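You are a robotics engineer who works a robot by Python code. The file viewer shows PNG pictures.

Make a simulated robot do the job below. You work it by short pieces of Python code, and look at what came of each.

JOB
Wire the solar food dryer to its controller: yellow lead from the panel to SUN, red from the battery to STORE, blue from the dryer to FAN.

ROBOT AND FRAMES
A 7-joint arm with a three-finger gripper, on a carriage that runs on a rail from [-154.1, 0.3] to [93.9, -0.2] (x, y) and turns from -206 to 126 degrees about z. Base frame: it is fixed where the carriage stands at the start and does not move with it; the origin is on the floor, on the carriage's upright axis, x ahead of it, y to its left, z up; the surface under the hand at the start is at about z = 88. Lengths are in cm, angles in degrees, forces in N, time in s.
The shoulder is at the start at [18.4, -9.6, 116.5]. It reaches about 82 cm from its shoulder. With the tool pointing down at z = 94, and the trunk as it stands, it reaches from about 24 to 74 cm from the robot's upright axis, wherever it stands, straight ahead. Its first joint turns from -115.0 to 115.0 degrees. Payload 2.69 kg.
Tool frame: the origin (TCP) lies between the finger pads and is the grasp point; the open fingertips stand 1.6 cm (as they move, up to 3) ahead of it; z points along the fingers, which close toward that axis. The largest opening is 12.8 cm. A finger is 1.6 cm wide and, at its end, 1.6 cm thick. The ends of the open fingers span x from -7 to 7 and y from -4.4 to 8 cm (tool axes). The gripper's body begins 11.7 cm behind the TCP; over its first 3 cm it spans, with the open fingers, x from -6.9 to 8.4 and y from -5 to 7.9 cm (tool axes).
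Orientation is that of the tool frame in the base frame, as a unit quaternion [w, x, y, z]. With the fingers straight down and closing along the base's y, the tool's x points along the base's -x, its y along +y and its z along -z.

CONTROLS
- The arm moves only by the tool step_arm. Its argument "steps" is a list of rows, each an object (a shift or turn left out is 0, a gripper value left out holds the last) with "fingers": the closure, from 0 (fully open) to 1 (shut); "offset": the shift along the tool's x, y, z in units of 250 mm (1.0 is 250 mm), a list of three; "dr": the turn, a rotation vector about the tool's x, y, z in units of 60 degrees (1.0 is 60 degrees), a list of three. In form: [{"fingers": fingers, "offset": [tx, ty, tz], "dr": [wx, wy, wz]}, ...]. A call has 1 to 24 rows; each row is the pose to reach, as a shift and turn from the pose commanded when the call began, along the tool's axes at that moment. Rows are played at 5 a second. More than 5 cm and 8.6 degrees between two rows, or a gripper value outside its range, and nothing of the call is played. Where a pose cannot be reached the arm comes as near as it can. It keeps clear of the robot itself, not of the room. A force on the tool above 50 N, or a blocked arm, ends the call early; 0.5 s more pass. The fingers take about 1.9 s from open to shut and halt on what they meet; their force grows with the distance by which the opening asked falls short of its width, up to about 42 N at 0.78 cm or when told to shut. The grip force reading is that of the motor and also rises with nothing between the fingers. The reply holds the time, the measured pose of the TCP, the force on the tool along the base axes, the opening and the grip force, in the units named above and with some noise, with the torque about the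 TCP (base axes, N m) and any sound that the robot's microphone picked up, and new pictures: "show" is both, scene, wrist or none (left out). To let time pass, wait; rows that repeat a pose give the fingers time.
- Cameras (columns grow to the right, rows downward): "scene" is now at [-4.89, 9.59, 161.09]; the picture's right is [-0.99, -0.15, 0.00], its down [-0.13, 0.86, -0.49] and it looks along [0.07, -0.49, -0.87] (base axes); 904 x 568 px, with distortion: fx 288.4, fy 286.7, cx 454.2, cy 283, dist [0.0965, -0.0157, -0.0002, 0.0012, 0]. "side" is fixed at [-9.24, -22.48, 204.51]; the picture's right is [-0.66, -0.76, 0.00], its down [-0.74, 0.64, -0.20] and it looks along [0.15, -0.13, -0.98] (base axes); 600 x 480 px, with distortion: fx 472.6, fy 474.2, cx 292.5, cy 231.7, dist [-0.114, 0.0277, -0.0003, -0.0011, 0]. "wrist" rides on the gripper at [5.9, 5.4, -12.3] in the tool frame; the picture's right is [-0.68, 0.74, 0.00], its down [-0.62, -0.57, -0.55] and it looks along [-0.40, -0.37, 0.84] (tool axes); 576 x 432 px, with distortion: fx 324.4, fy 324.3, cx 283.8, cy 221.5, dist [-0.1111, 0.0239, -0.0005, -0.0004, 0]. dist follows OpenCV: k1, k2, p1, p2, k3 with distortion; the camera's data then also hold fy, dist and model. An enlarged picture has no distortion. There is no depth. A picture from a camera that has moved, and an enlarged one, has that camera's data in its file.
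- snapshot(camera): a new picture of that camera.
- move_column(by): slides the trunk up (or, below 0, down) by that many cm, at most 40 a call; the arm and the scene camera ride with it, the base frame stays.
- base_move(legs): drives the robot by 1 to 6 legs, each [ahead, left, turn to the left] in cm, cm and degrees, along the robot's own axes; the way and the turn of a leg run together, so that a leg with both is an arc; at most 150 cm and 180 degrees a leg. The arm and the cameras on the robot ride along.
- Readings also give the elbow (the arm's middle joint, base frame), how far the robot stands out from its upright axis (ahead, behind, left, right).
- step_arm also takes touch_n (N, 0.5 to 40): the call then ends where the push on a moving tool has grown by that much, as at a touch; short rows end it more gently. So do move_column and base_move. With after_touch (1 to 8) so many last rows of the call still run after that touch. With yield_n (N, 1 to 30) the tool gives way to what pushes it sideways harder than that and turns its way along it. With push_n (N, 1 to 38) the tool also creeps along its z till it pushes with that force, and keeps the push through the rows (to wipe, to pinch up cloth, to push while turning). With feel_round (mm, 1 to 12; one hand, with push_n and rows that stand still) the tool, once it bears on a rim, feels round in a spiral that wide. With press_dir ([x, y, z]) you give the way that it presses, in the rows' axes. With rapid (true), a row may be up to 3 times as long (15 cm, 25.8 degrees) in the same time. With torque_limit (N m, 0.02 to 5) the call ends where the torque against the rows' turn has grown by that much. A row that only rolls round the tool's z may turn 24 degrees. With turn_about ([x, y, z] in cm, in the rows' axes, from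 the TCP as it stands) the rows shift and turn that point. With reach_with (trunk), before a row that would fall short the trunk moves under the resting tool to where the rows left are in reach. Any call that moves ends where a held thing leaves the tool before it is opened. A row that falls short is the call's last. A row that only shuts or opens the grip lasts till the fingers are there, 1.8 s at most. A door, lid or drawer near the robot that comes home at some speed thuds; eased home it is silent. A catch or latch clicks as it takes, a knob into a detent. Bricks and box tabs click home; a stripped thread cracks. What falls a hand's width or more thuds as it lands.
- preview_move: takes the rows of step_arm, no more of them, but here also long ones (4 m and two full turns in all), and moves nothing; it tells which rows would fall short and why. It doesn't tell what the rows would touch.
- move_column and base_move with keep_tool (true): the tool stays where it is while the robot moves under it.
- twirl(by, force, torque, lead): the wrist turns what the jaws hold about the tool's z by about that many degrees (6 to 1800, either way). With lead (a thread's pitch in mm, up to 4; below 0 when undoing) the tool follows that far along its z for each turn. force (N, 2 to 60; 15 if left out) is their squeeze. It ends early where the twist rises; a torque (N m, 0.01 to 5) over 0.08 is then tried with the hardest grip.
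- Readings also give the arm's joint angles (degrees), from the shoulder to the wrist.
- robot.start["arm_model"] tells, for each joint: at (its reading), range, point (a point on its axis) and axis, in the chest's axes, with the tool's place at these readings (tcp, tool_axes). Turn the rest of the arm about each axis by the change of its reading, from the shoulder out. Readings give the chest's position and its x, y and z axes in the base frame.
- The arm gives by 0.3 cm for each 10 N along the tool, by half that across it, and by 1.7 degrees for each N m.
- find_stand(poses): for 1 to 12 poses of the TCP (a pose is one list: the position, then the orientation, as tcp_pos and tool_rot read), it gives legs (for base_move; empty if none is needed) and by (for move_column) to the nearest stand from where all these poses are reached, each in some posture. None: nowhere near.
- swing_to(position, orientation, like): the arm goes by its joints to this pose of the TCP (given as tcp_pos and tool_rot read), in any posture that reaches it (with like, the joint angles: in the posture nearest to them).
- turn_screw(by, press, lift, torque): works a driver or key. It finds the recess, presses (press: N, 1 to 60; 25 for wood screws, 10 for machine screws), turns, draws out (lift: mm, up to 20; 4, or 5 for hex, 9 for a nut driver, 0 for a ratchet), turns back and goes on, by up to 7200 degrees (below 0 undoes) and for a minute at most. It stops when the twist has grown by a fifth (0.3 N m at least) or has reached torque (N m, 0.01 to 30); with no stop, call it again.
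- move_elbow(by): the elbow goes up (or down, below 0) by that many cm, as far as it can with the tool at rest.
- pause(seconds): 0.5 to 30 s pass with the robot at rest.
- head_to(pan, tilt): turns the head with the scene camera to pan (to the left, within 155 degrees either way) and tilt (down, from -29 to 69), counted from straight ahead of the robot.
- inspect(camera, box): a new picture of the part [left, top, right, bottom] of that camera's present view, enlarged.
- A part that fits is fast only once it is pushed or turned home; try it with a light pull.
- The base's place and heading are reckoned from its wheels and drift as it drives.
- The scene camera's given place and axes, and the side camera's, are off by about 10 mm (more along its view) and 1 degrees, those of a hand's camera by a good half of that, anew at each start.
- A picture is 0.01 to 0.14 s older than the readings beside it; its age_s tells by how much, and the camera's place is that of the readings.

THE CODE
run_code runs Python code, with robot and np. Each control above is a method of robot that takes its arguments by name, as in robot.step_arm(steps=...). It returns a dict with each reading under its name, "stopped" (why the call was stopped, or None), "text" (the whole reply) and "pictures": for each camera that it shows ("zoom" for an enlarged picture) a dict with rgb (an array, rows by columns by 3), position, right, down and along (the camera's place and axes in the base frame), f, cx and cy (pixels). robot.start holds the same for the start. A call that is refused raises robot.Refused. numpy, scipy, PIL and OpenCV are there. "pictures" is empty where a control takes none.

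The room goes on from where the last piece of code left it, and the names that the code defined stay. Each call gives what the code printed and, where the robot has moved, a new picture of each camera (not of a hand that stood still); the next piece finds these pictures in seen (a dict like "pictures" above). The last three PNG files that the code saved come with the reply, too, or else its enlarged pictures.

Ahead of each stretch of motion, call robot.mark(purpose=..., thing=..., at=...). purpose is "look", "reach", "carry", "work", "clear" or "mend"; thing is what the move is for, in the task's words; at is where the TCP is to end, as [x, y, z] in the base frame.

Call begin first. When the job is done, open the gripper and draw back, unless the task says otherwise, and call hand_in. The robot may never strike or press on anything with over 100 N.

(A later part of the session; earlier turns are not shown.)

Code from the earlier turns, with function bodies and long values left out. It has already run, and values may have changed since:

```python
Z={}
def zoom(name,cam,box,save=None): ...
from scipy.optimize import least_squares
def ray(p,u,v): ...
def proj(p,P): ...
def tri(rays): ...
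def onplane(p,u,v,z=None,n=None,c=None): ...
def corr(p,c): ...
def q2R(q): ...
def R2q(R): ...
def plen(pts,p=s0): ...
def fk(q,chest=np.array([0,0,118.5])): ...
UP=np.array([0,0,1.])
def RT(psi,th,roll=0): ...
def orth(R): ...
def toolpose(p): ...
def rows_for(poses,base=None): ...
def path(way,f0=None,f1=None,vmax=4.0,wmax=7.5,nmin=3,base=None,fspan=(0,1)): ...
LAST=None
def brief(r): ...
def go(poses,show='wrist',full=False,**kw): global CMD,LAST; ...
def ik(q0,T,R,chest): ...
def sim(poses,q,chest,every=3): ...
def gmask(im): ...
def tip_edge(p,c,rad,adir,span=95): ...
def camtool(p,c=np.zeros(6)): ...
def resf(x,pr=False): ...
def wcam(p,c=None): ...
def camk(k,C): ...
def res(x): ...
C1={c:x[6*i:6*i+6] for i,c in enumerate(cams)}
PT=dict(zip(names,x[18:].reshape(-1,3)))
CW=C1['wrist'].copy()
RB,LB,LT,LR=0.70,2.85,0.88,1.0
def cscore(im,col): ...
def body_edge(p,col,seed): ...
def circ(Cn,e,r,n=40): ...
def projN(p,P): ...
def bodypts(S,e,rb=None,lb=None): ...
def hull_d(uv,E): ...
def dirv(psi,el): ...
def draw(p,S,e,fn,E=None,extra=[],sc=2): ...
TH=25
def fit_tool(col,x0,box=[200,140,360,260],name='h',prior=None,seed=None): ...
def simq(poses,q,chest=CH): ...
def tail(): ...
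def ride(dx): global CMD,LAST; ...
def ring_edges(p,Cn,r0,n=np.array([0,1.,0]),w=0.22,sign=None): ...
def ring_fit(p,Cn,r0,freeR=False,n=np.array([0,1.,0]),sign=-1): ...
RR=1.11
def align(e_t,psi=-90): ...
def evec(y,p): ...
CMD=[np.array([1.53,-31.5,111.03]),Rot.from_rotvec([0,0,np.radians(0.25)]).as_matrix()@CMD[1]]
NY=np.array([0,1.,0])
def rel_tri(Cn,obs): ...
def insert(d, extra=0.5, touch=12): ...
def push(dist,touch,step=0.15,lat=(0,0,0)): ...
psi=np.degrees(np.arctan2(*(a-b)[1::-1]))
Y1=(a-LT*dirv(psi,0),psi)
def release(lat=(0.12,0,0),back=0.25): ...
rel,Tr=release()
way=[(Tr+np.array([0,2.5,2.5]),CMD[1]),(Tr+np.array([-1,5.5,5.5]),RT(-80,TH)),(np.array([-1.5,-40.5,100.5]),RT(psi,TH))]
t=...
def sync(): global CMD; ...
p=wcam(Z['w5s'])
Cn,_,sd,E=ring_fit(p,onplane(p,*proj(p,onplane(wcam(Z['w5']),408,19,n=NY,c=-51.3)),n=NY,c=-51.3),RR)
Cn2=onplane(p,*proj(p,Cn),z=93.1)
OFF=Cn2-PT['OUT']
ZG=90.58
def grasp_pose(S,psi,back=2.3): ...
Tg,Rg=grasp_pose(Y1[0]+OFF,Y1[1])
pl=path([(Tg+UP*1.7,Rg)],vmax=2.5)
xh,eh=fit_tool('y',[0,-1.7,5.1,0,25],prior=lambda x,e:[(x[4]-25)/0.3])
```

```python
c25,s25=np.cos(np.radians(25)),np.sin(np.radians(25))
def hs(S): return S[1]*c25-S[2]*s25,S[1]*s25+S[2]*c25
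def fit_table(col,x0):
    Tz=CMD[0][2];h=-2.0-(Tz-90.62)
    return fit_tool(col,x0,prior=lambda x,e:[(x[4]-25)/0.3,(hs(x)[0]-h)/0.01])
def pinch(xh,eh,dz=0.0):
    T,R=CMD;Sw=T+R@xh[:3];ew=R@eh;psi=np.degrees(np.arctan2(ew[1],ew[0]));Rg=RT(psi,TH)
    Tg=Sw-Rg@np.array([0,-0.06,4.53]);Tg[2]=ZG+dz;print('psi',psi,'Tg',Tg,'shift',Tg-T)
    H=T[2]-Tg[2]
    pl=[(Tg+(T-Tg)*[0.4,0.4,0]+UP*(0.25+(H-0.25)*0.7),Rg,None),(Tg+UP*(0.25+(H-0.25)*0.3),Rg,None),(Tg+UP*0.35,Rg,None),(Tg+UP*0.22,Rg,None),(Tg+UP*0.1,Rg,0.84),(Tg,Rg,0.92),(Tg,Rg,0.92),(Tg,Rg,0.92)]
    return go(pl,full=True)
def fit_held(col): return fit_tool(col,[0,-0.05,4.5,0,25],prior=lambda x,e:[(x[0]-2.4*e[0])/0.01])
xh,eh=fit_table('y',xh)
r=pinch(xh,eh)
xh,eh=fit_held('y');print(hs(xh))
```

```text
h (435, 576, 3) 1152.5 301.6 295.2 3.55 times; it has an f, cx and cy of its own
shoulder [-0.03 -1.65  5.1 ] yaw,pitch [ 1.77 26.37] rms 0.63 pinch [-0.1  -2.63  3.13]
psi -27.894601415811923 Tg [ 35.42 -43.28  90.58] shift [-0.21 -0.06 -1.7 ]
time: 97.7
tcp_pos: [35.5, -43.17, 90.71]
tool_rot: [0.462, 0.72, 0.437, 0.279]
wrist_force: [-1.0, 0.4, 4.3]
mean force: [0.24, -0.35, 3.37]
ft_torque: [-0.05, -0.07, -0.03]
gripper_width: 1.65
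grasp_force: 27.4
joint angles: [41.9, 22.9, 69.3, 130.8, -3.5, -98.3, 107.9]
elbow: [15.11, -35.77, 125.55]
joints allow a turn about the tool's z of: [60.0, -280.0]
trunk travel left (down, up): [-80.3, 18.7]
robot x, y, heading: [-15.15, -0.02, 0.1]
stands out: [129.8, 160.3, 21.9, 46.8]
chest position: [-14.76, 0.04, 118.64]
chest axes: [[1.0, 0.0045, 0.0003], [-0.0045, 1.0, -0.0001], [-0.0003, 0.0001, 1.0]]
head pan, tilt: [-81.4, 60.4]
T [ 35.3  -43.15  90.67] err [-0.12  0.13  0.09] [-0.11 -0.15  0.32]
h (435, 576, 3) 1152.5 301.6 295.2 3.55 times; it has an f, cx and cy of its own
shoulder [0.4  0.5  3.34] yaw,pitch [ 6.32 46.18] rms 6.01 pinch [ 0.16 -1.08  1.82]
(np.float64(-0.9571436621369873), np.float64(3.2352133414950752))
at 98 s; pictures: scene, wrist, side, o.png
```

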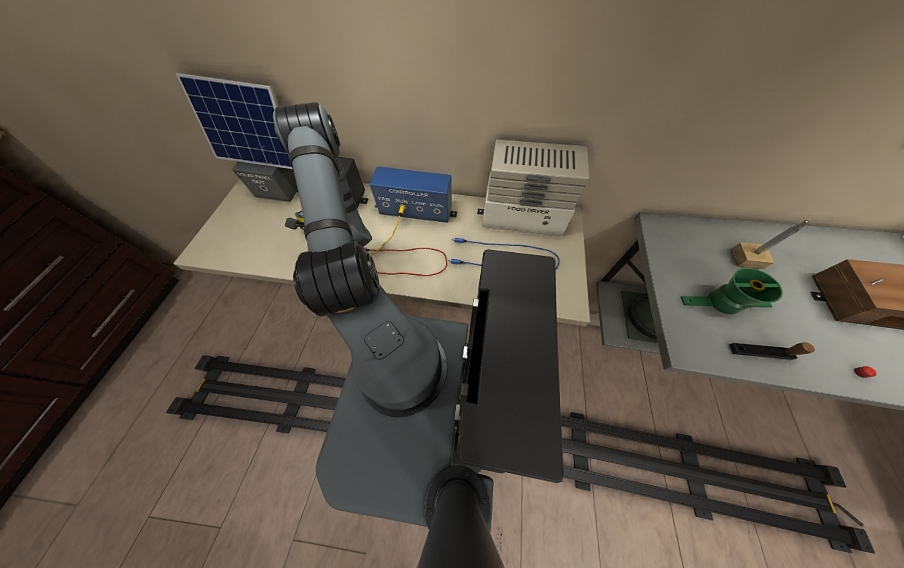

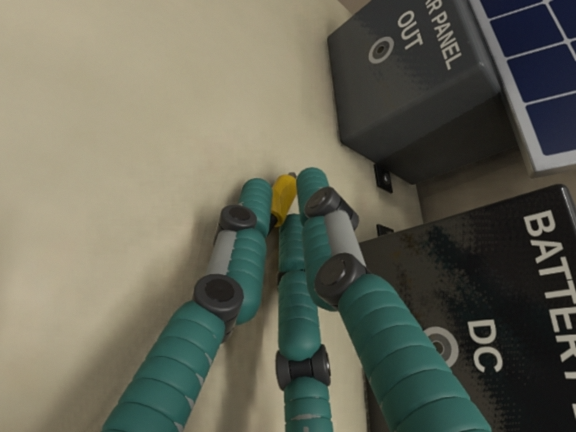

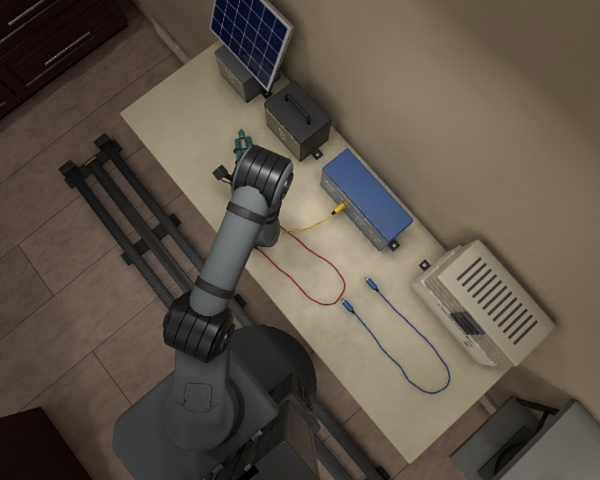

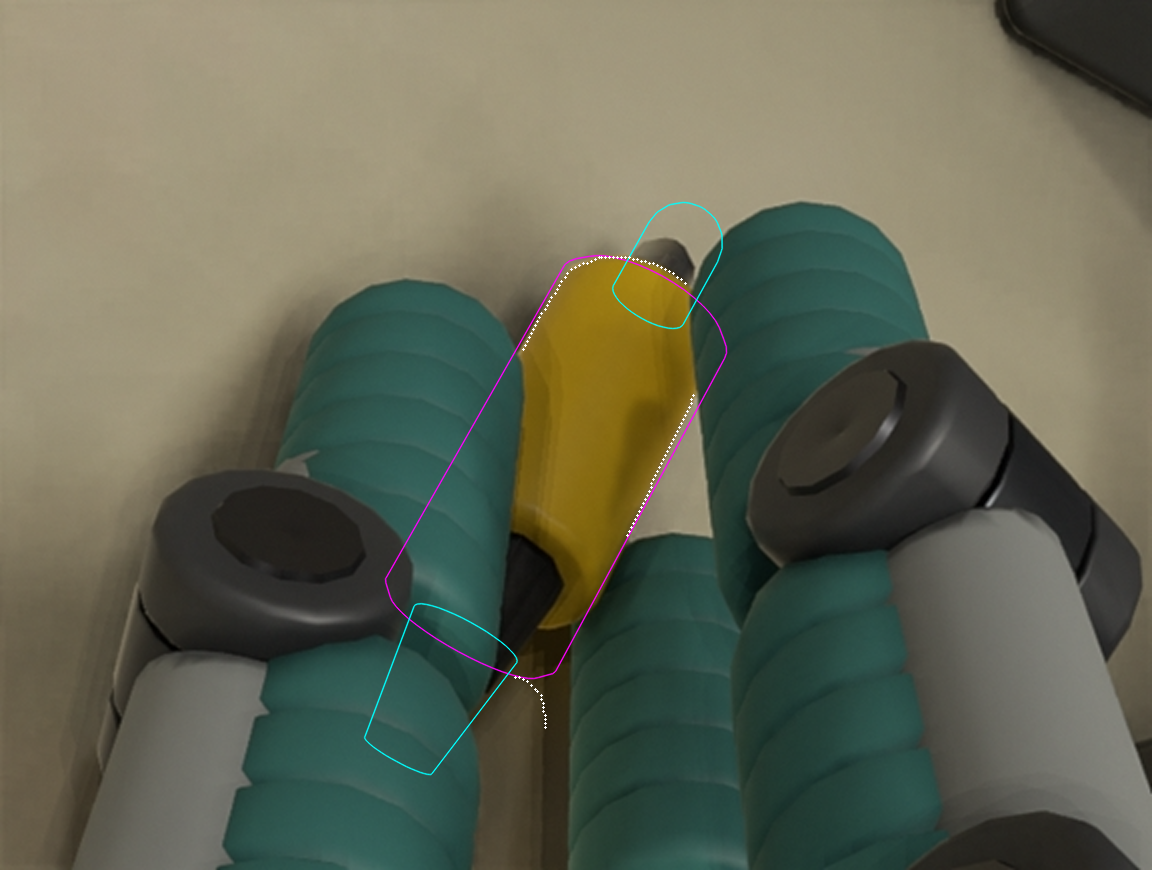

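```python
def fit_tool(col,x0,box=[200,140,360,260],name='h',prior=None,seed=None,gate=None):
    p=camtool(zoom(name,'wrist',box,'o'),CW)
    S=np.array(x0[:3]);ev=lambda x:evec(x[3],x[4])
    sd=projN(p,(S-0.8*ev(x0))[None])[0] if seed is None else seed
    E=body_edge(p,col,sd)
    if gate: E=E[np.abs(hull_d(projN(p,bodypts(S,ev(x0))),E))<gate]
    x=np.array(x0,float)
    for it in range(2):
        f=lambda x:np.r_[hull_d(projN(p,bodypts(x[:3],ev(x))),E),np.repeat(prior(x,ev(x)),5)/2 if prior else []]
        s=least_squares(f,x,loss='soft_l1');x=s.x
        E=E[np.abs(s.fun[:len(E)])<3]
    draw(p,x[:3],ev(x),'o.png',E)
    print('shoulder',x[:3],'yaw,pitch',x[3:],'rms %.2f'%np.std(s.fun),len(E),'h,s',np.array(hs(x)));return x,ev(x)
def fit_held(col,pitch=None): return fit_tool(col,[0,-0.05,4.5,0,25],gate=15,prior=lambda x,e:[(x[0]-2.4*e[0])/0.01]+([(x[4]-pitch)/0.3] if pitch else []))
xh,eh=fit_held('y',25)
SK=np.array([50.8,-51.45,93.08]);Ri=align(eh);Tin=SK-Ri@xh[:3];print(Tin)
way=[(CMD[0]+np.array([0.8,0.2,3.5]),CMD[1]),(np.array([45,-42,101.]),RT(-38,TH)),(np.array([54,-41.5,106.5]),RT(-58,TH)),(np.array([52,-41.5,99.]),RT(-84,TH)),(Tin+NY*2.9,Ri)]
pl=path(way,vmax=3.2,wmax=6);print(len(pl))
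print(simq(pl,np.array(LAST['joint angles']),np.array(LAST['chest position'])).round()[::3])
t=robot.preview_move(steps=rows_for(pl+[(Tin-NY*1.6,Ri,None)]))['text'];print(t)
```

```text
h (435, 576, 3) 1152.5 301.6 295.2 3.55 times; it has an f, cx and cy of its own
shoulder [-0.08 -0.03  4.59] yaw,pitch [-2.02 24.91] rms 0.46 85 h,s [-1.97  4.15]
[ 50.74 -47.3   95.04]
17
[[ 42.  23.  67. 133.  -3. -97. 108.   0.]
 [ 33.  20.  52. 136.   6. -87. 112.   0.]
 [ 22.  16.  44. 126.  24. -64. 106.   0.]
 [ 11.  16.  45. 103.  61. -47.  76.   0.]
 [  5.  16.  58.  86.  92. -58.  67.   0.]
 [  7.  14.  74.  67. 107. -66.  64.   0.]]
every row is in reach
at 102 s; pictures: scene, wrist, side, o.png
```

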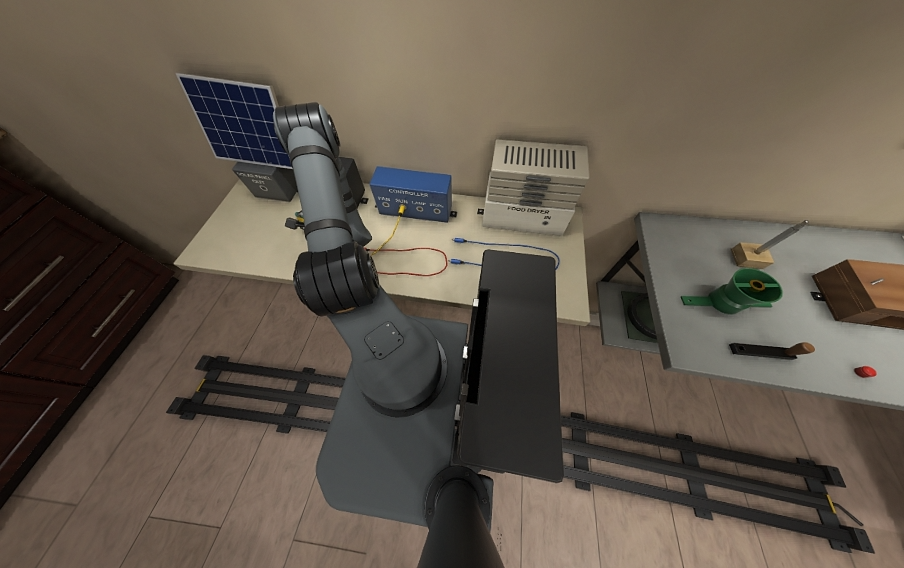

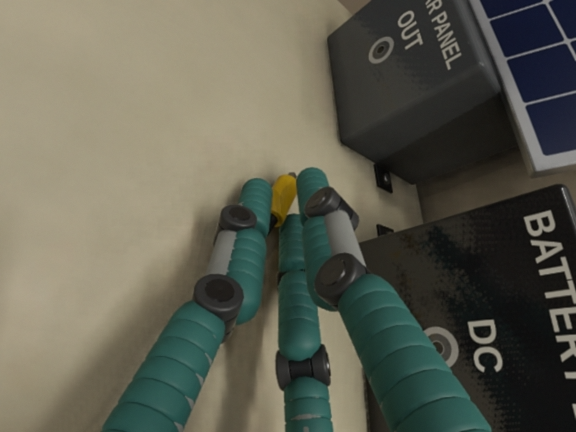

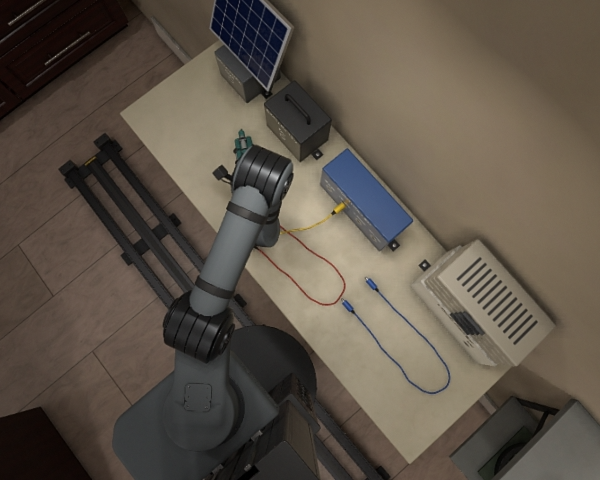

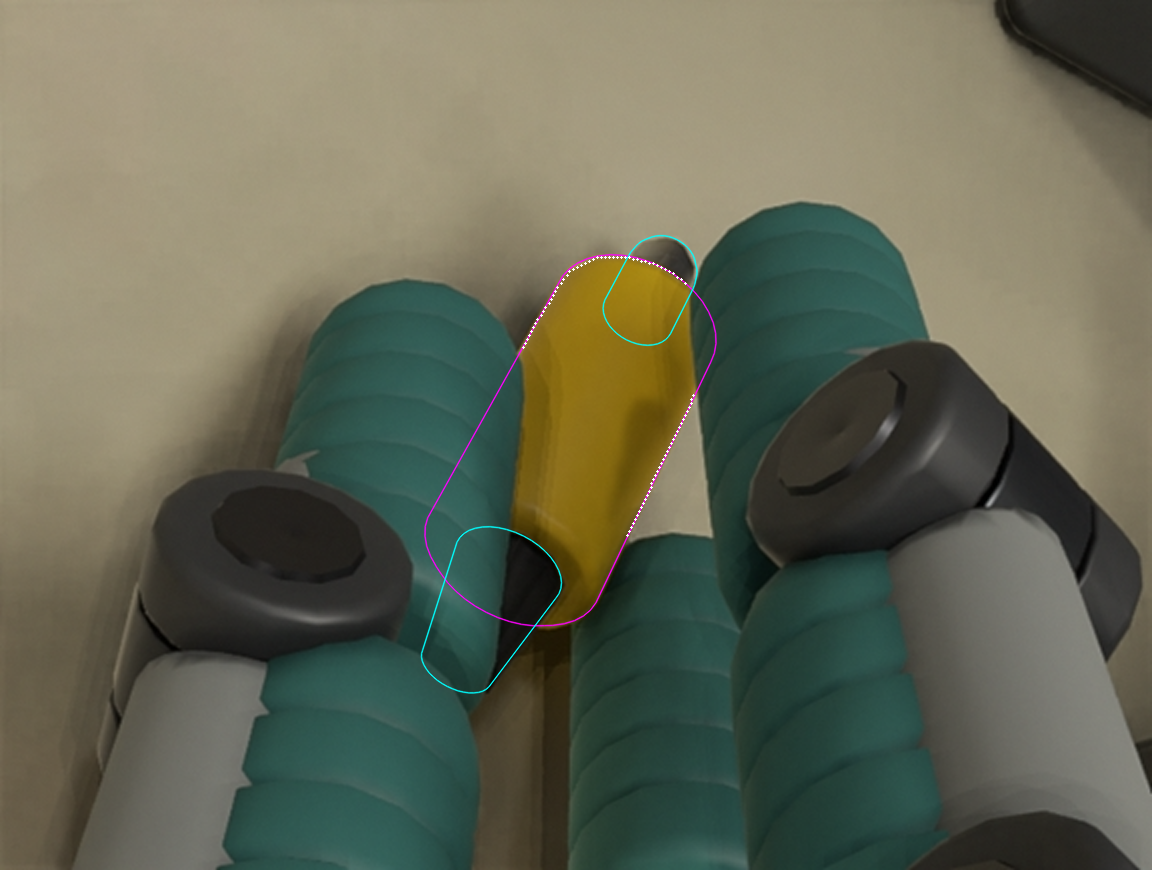

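```python
robot.mark(purpose='carry',thing='yellow lead to the panel OUT',at=[float(a) for a in Tin])
r=go(pl)
def aim(col,SK,sign=-1):
    xh,eh=fit_held(col)
    zoom('w4s','wrist',[265,120,345,200],'tmp');p=wcam(Z['w4s']);T,R=toolpose(Z['w4s'])
    Cn,_,sd,E=ring_fit(p,SK,RR,sign=sign)
    Cn,_,sd,E=ring_fit(p,Cn,RR,sign=sign)
    tipw=T+R@(xh[:3]+LT*eh);print('socket',Cn,'sd %.4f'%sd,len(E),'axis',np.round(R@eh*57.3,1),'socket-tip',Cn-tipw)
    return xh,eh,Cn,tipw
xh,eh,Cn,tipw=aim('y',SK)
zoom('s4','side',[185,45,265,110])
```

```text
{'stopped': None, 'time': 106.6, 'tcp_pos': [50.82, -44.31, 95.01], 'wrist_force': [-0.2, -0.5, -0.1], 'ft_torque': [0.0, -0.01, -0.01], 'gripper_width': 1.7, 'grasp_force': 27.7, 'joint angles': [5.9, 16.6, 75.8, 63.7, 107.4, -65.3, 61.8], 'elbow': [33.5, -12.59, 122.12]}
T [ 50.68 -44.45  95.  ] err [-0.06 -0.04 -0.04] [ 0.15  0.26 -0.  ]
h (435, 576, 3) 1152.5 301.6 295.2 3.55 times; it has an f, cx and cy of its own
shoulder [-0.06 -0.01  4.57] yaw,pitch [-1.48 23.56] rms 0.42 75 h,s [-1.94  4.13]
w4s (435, 576, 3) 1732.6 172.6 549.9 5.34 times; it has an f, cx and cy of its own
socket [ 50.78 -51.47  93.04] sd 0.0048 62 axis [  0.5 -57.3  -1.5] socket-tip [ 0.02 -2.02 -0.  ]
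s4 (479, 600, 3) 3319.6 782.8 1336.8 7.02 times; it has an f, cx and cy of its own
at 110 s; pictures: scene, wrist, side, o.png, tmp.png, s4.png
```

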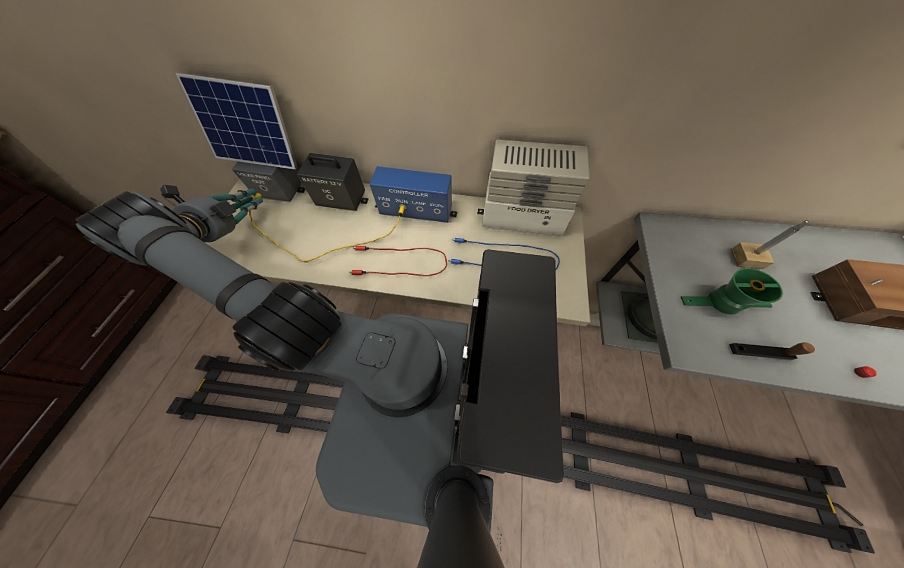

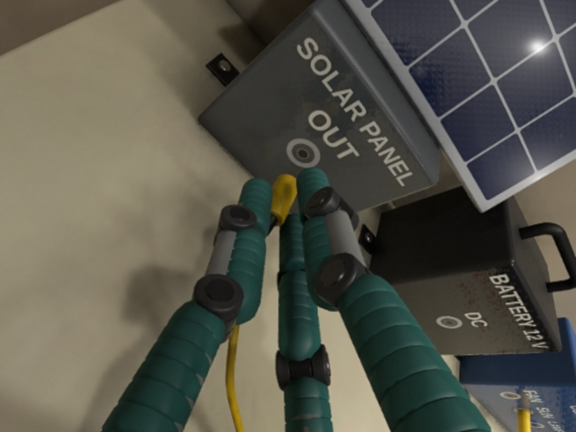

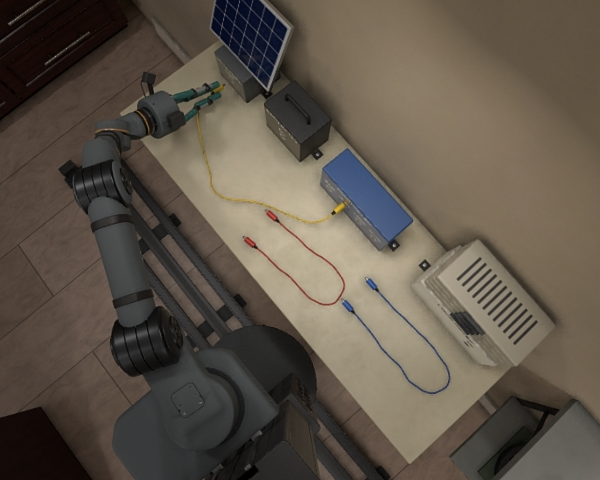

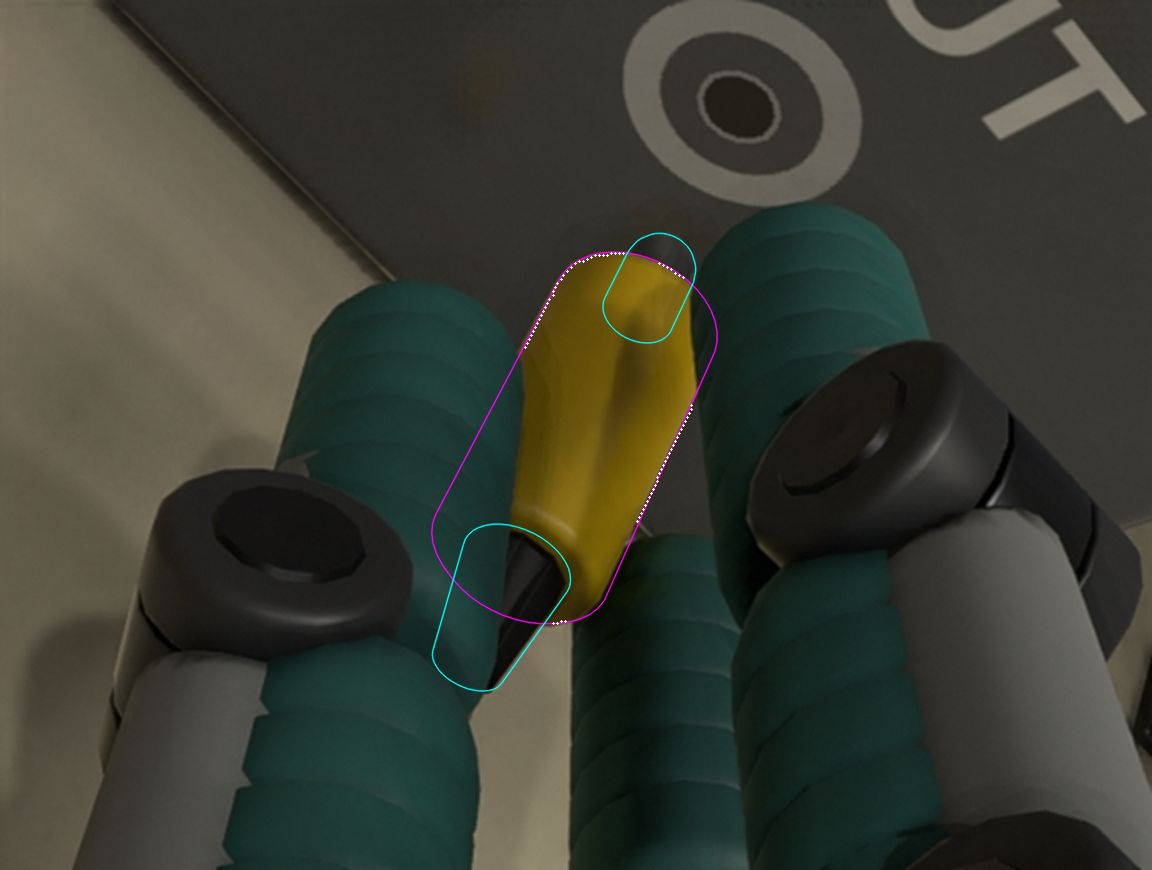

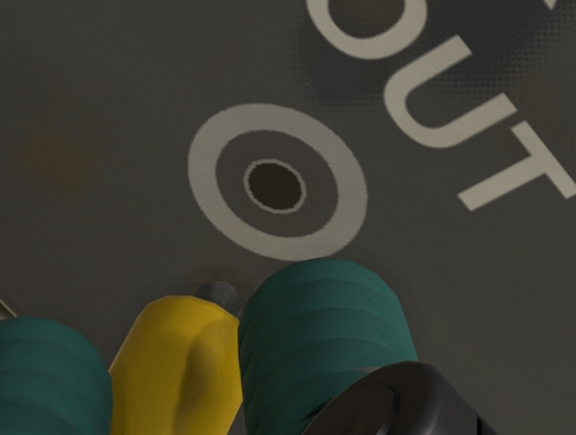

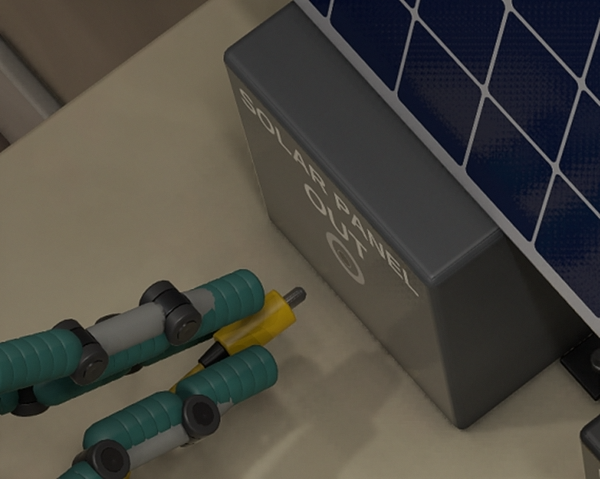

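```python
def insert(d,extra=1.35,touch=22,kx=-0.17):
    global FLUSH
    T,R=CMD;lat=np.array([d[0],0,d[2]]);gap=-d[1]
    ys=list(np.linspace(0,gap-0.3,4)[1:])+list(np.arange(gap-0.05,gap+LT+extra+1e-6,0.2))
    pl=[(T+lat*min(1,(i+1)/2)-NY*y+np.array([kx*max(0,y-gap-0.6),0,0]),R,None) for i,y in enumerate(ys)]
    FLUSH=T+lat-NY*(gap+LT);print('from',T,'flush at',FLUSH)
    return go(pl,touch_n=touch,full=True)
robot.mark(purpose='work',thing='yellow plug into the panel OUT',at=[float(a) for a in Tin])
r=insert(np.array([0.0,-2.02,-0.01]))
zoom('s4','side',[185,45,265,110]);zoom('w4s','wrist',[240,140,340,240])
```

```text
from [ 50.74 -44.4   95.04] flush at [ 50.74 -47.3   95.03]
time: 113.3
tcp_pos: [50.81, -47.31, 95.11]
tool_rot: [0.532, 0.847, 0.016, 0.009]
wrist_force: [-3.1, 16.1, 0.2]
ft_torque: [0.33, 0.03, -0.17]
gripper_width: 1.7
grasp_force: 27.2
joint angles: [9.5, 15.5, 77.5, 58.3, 107.8, -62.6, 56.1]
elbow: [32.59, -14.7, 121.42]
joints allow a turn about the tool's z of: [150.0, -230.0]
trunk travel left (down, up): [-80.3, 18.7]
robot x, y, heading: [-15.16, -0.02, 0.1]
stands out: [129.8, 160.3, 21.9, 51.3]
chest position: [-14.83, 0.28, 118.64]
chest axes: [[1.0, 0.0049, 0.0005], [-0.0049, 1.0, -0.0022], [-0.0005, 0.0021, 1.0]]
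head pan, tilt: [-81.4, 60.4]
heard: snap
T [ 50.69 -47.34  94.99] err [ 0.21  1.23 -0.04] [0.84 0.18 0.14]
s4 (479, 600, 3) 3319.6 782.8 1336.8 7.02 times; it has an f, cx and cy of its own
w4s (435, 576, 3) 1398.8 260.9 354.9 4.31 times; it has an f, cx and cy of its own
at 114 s; pictures: scene, wrist, side, s4.png, w4s.png
```

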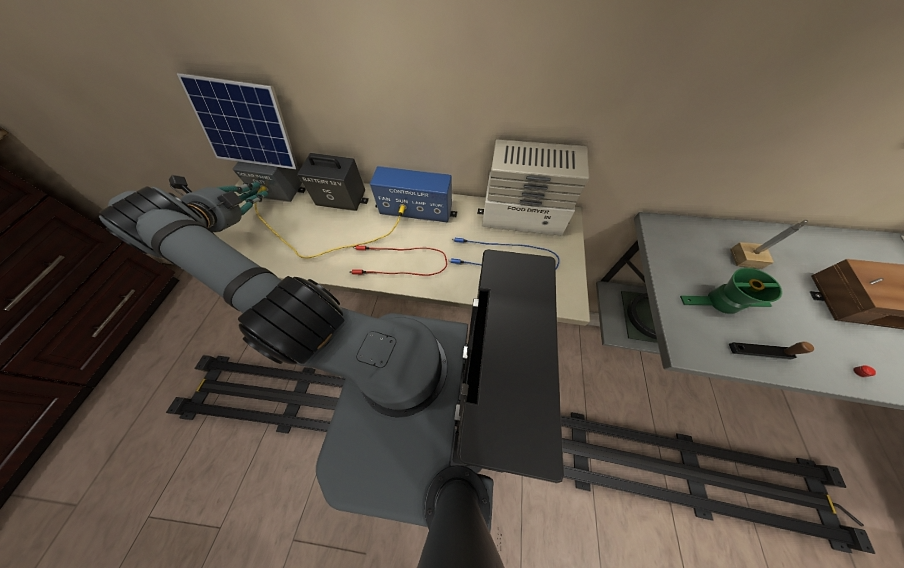

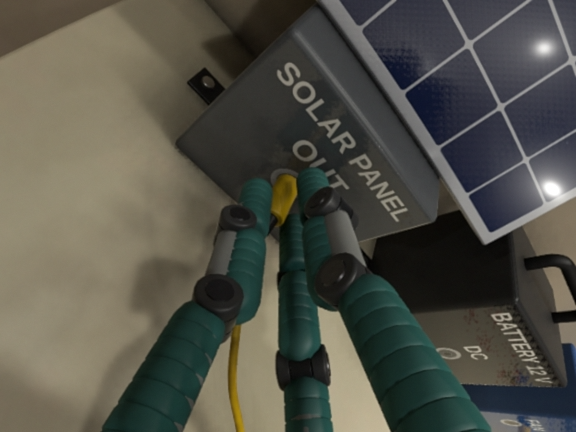

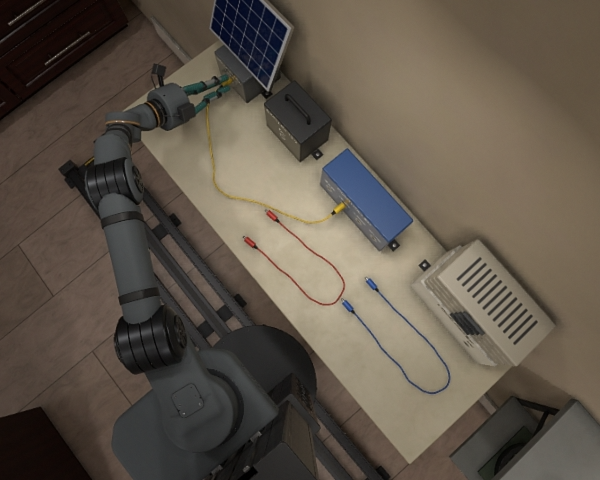

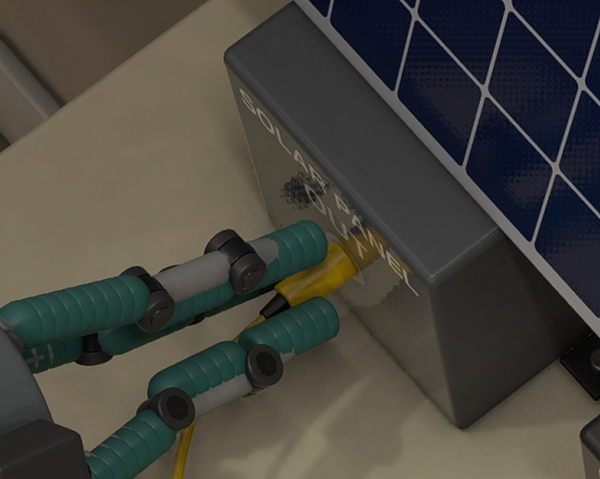

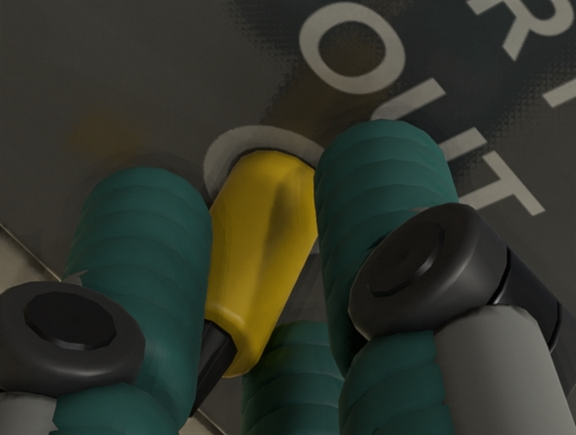

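```python
def pullcheck(back=0.22):
    T,R=CMD;Te=FLUSH+NY*back+[0.03,0,0]
    pl=[(T+(Te-T)*a,R,None) for a in [0.4,0.75,0.92,1,1,1]]
    return go(pl,full=True)
robot.mark(purpose='work',thing='yellow plug in OUT, light pull',at=[float(a) for a in FLUSH])
r=pullcheck()
zoom('w4s','wrist',[240,140,340,240]);zoom('sr','side',[230,180,330,260]);zoom('d','scene',[335,225,455,290])
```

```text
time: 115.3
tcp_pos: [50.8, -47.27, 94.92]
tool_rot: [0.537, 0.843, 0.015, 0.009]
wrist_force: [2.8, -2.5, -0.6]
mean force: [1.83, -3.01, 0.04]
ft_torque: [-0.03, -0.06, 0.12]
gripper_width: 1.7
grasp_force: 27.1
joint angles: [8.8, 16.0, 77.7, 58.8, 107.0, -63.5, 57.8]
elbow: [32.85, -14.31, 121.34]
joints allow a turn about the tool's z of: [150.0, -230.0]
trunk travel left (down, up): [-80.3, 18.7]
robot x, y, heading: [-15.15, -0.02, -0.0]
stands out: [129.8, 160.3, 21.8, 51.3]
chest position: [-14.83, -0.06, 118.6]
chest axes: [[1.0, 0.0044, -0.0003], [-0.0044, 1.0, 0.0004], [0.0003, -0.0004, 1.0]]
head pan, tilt: [-81.4, 60.4]
T [ 50.67 -47.29  94.87] err [-0.1  -0.21 -0.16] [ 0.13  0.05 -0.  ]
w4s (435, 576, 3) 1398.8 260.9 354.9 4.31 times; it has an f, cx and cy of its own
sr (479, 600, 3) 2827.3 374.7 309.3 5.98 times; it has an f, cx and cy of its own
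d (571, 904, 3) 2203.2 897.6 480.2 7.64 times; it has an f, cx and cy of its own
at 116 s; pictures: scene, wrist, side, w4s.png, sr.png, d.png
```

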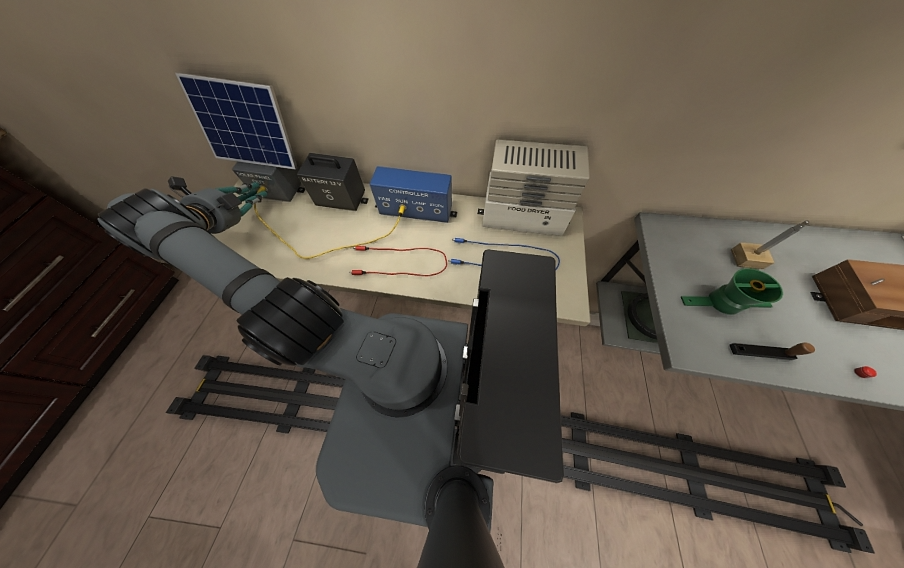

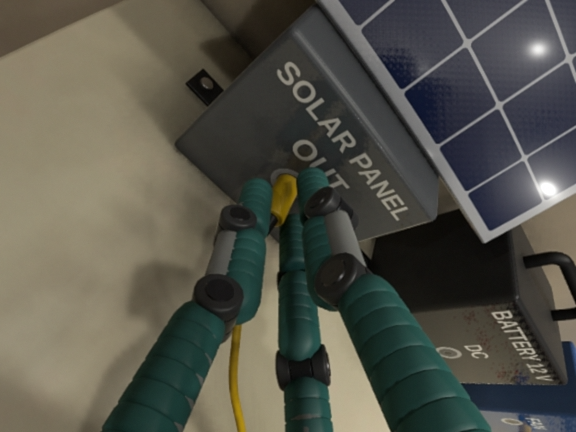

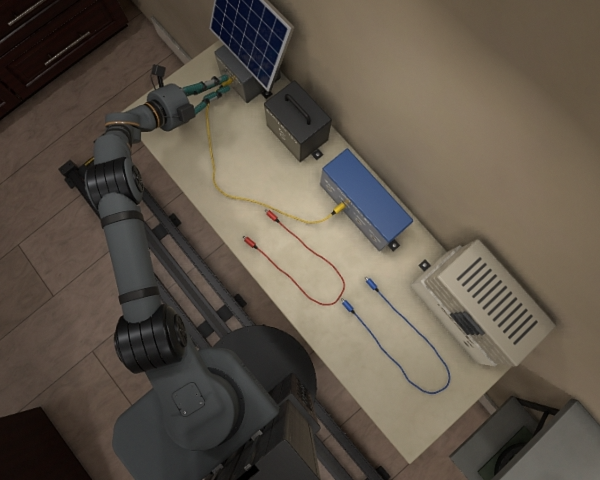

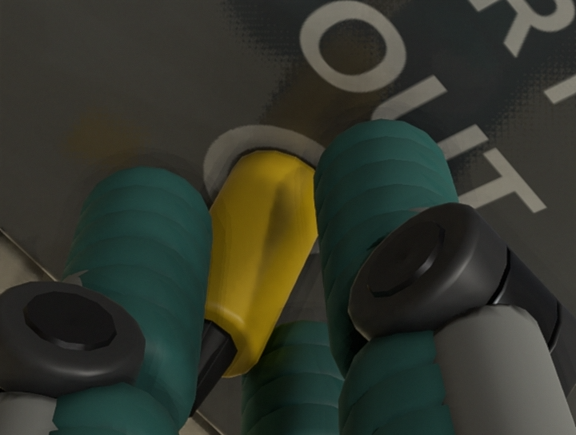

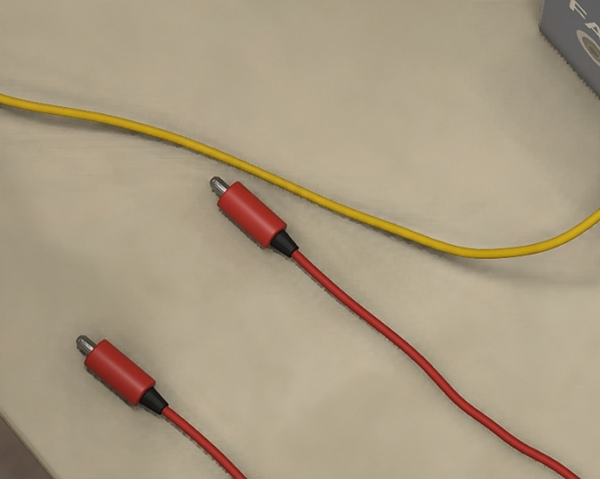

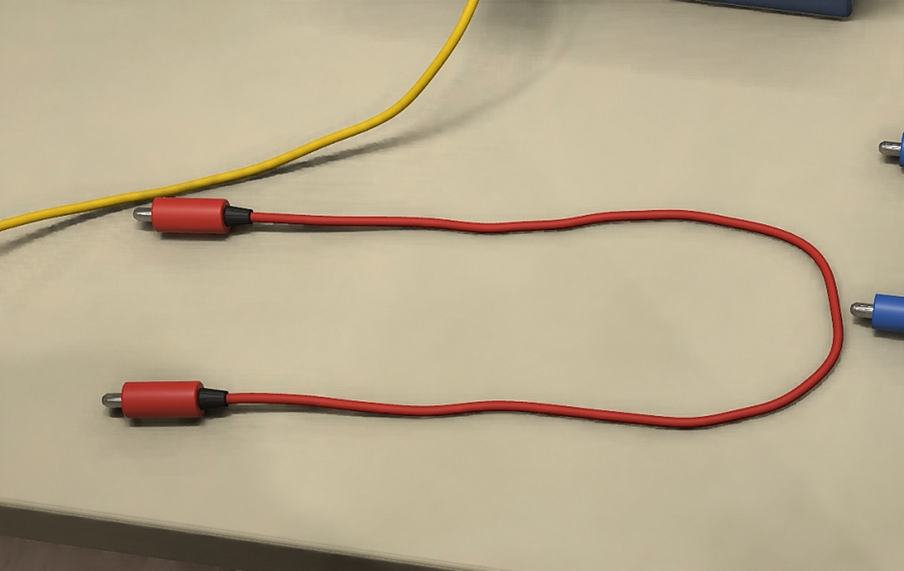

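```python
def side_plug(k,tip,end):
    ps=corr(Z[k],C1['side']);a,b=onplane(ps,*tip,z=88.9),onplane(ps,*end,z=88.9);psi=np.degrees(np.arctan2(*(a-b)[1::-1]));print(a,b,psi,np.linalg.norm(a-b))
    return a-LT*dirv(psi,0),psi
R2=side_plug('sr',(78.5,337),(164.5,410));R1=side_plug('sr',(212.5,178),(295,253))
Tg,Rg=grasp_pose(R2[0]+OFF,R2[1]);print(Tg)
DX=-21
rel,Tr=release(lat=(0.06,0,0),back=0.22)
way=[(Tr+np.array([0,2.5,2.5]),CMD[1]),(Tr+np.array([-2,6.5,5.5]),RT(-78,TH)),(np.array([Tg[0]-DX-0.5,Tg[1],98.5]),Rg)]
pl=rel+path(way,base=(Tr,CMD[1]));print(len(pl))
print(simq(pl,np.array(LAST['joint angles']),np.array(LAST['chest position'])).round()[::2])
sh=np.array([-DX,0,0])
t=robot.preview_move(steps=rows_for(pl+[(Tg+sh,Rg,None),(np.array([22,-36,102])+sh,RT(-40,TH),None),(np.array([29.8,-49,95])+sh,RT(-90,TH),None)]))['text'];print(t)
```

```text
[ 16.88 -27.93  88.9 ] [ 12.18 -28.72  88.9 ] 9.520449554239988 4.767352454542693
[ 18.56 -36.55  88.9 ] [ 13.82 -37.13  88.9 ] 7.017849950475476 4.773551685474577
[ 12.41 -28.8   90.58]
19
[[  9.  16.  78.  59. 107. -64.  58.   0.]
 [  7.  16.  76.  61. 107. -64.  58.   0.]
 [  1.  21.  60.  88.  93. -61.  72.   0.]
 [  1.  25.  51. 115.  64. -64.  96.   0.]
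 [  3.  29.  47. 135.  43. -78. 113.   0.]
 [  8.  36.  47. 147.  25. -94. 117.   0.]
 [  4.  60.  48. 147.  -8. -92. 108.   0.]
 [ 15.  60.  49. 147. -33. -86. 101.   0.]
 [ 27.  54.  50. 142. -55. -79. 100.   0.]
 [ 32.  50.  51. 137. -66. -77. 103.   0.]]
every row is in reach
at 119 s; pictures: scene, wrist, side
```

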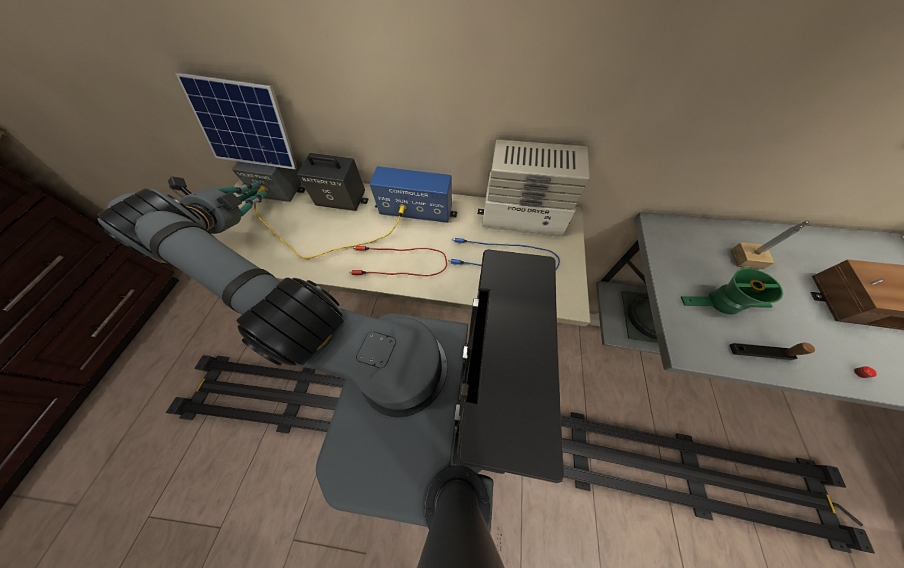

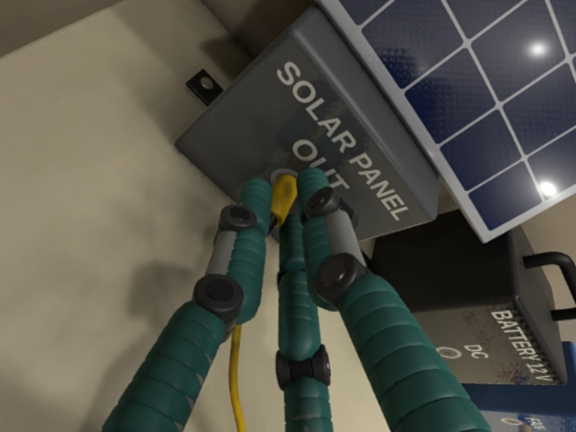

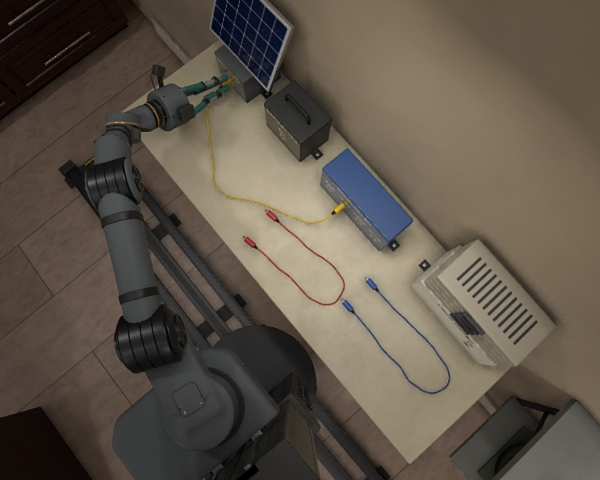

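```python
way=[(Tr+np.array([0,2.5,2.5]),CMD[1]),(Tr+np.array([-0.5,5,5]),RT(-78,TH)),(np.array([43,-39.5,100]),RT(-24,TH)),(np.array([Tg[0]-DX-0.5,Tg[1],98.5]),Rg)]
pl=rel+path(way,base=(Tr,CMD[1]));print(len(pl))
Q=simq(pl,np.array(LAST['joint angles']),np.array(LAST['chest position']));print(Q.round()[::2])
t=robot.preview_move(steps=rows_for(pl+[(Tg+sh,Rg,None)]))['text'];print(t)
if t.startswith('every') and Q[:,3].max()<146:
    robot.mark(purpose='clear',thing='yellow plug in the panel OUT',at=[float(a) for a in pl[-1][0]])
    r=go(pl)
    robot.mark(purpose='reach',thing='red lead, outer plug',at=[float(a) for a in Tg])
    r=ride(DX)
    sync();zoom('w5','wrist',[130,120,370,300])
```

```text
18
[[  9.  16.  78.  59. 107. -64.  58.   0.]
 [  7.  16.  75.  62. 107. -64.  59.   0.]
 [  3.  21.  61.  87.  91. -60.  71.   0.]
 [  5.  23.  53. 109.  59. -60.  92.   0.]
 [ 12.  25.  50. 124.  33. -68. 107.   0.]
 [ 22.  25.  48. 132.  10. -77. 112.   0.]
 [ 33.  24.  48. 136. -13. -80. 111.   0.]
 [ 43.  22.  49. 140. -32. -82. 106.   0.]
 [ 51.  20.  51. 144. -48. -82.  98.   0.]]
every row is in reach
{'stopped': None, 'time': 124.9, 'tcp_pos': [32.74, -28.72, 98.6], 'wrist_force': [-0.5, -1.0, 0.3], 'ft_torque': [0.02, 0.02, -0.01], 'gripper_width': 2.69, 'grasp_force': 0.1, 'joint angles': [52.2, 19.5, 51.5, 143.8, -51.6, -81.0, 97.1], 'elbow': [8.74, -35.46, 133.64]}
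T [ 32.87 -28.84  98.44] err [-0.05 -0.04 -0.06] [ 0.1  -0.27 -0.02]
time: 126.9
tcp_pos: [11.75, -28.9, 98.54]
tool_rot: [0.348, 0.544, 0.643, 0.412]
wrist_force: [0.8, -0.7, 0.1]
ft_torque: [0.0, 0.01, -0.02]
gripper_width: 2.69
grasp_force: 0.0
joint angles: [52.3, 19.5, 51.4, 143.8, -51.6, -81.0, 97.1]
elbow: [-12.5, -35.69, 133.93]
trunk travel left (down, up): [-80.2, 18.8]
robot x, y, heading: [-35.65, -0.19, 0.2]
stands out: [150.9, 139.3, 21.9, 43.1]
chest position: [-35.88, 0.08, 118.43]
chest axes: [[1.0, 0.0046, 0.0004], [-0.0046, 1.0, 0.0], [-0.0004, 0.0, 1.0]]
head pan, tilt: [-81.4, 60.4]
CMD [ 11.92 -28.74  98.44]
w5 (435, 576, 3) 756.3 371.2 245.5 2.33 times; it has an f, cx and cy of its own
at 127 s; pictures: scene, wrist, side, w5.png
```

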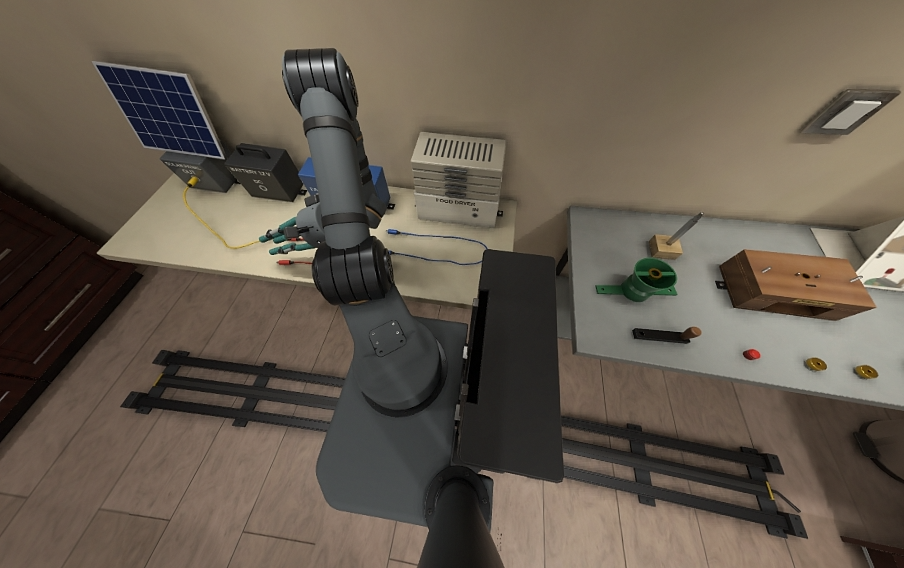

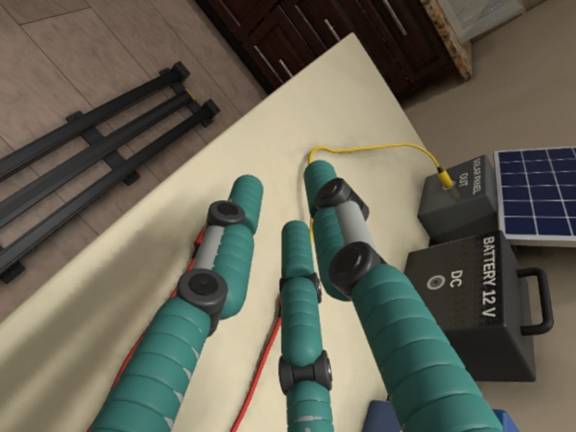

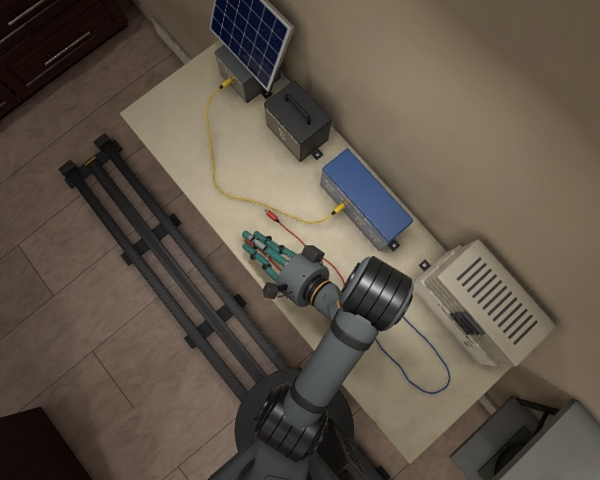

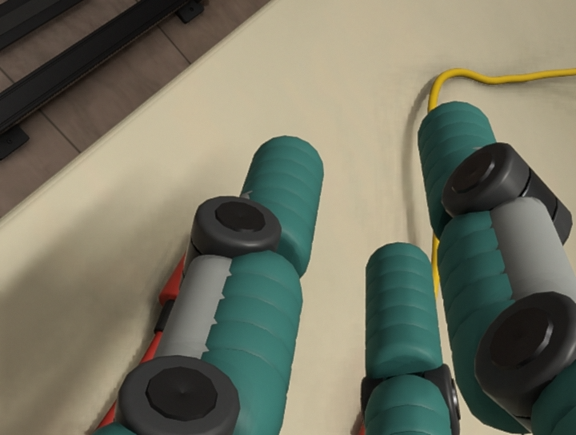

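```python
zoom('w5s','wrist',[415,262,455,302],'tmp');p=wcam(Z['w5s']);Cn=onplane(wcam(LAST['pictures'].get('wrist',seen['wrist'])),436,282,z=93.08);Cn,_,sd,E=ring_fit(p,Cn,RR);print(Cn,sd,len(E))
Cn2=onplane(p,*proj(p,Cn),z=93.08);print(Cn2-PT['DC'], onplane(wcam(Z['w5']),160,331,z=88.8)-(R2[0]-3.9*dirv(R2[1],0)))
pl=path([(Tg+UP*1.7,Rg)],vmax=2.5)
r=go(pl)
xh,eh=fit_table('r',[0,-1.65,5.1,0,25])
```

```text
w5s (435, 576, 3) 3328.3 -1312.6 -424.8 10.26 times; it has an f, cx and cy of its own
[ 29.74 -51.56  92.95] 0.005352265434272501 72
[-0.01  0.1  -0.1 ] [ 0.15 -0.06 -0.1 ]
{'stopped': None, 'time': 128.3, 'tcp_pos': [12.42, -28.65, 92.31], 'wrist_force': [0.0, 0.1, -0.8], 'ft_torque': [0.0, 0.0, 0.0], 'gripper_width': 2.69, 'grasp_force': 0.0, 'joint angles': [50.4, 20.9, 66.4, 135.7, -47.7, -83.8, 91.1], 'elbow': [-10.79, -38.19, 126.85]}
T [ 12.28 -28.76  92.12] err [-0.13  0.04 -0.16] [ 0.04 -0.39  0.02]
h (435, 576, 3) 1152.5 301.6 295.2 3.55 times; it has an f, cx and cy of its own
shoulder [-0.21 -1.65  5.12] yaw,pitch [ 1.24 25.28] rms 0.39 112 h,s [-3.66  3.94]
at 128 s; pictures: scene, wrist, side, tmp.png, o.png
```

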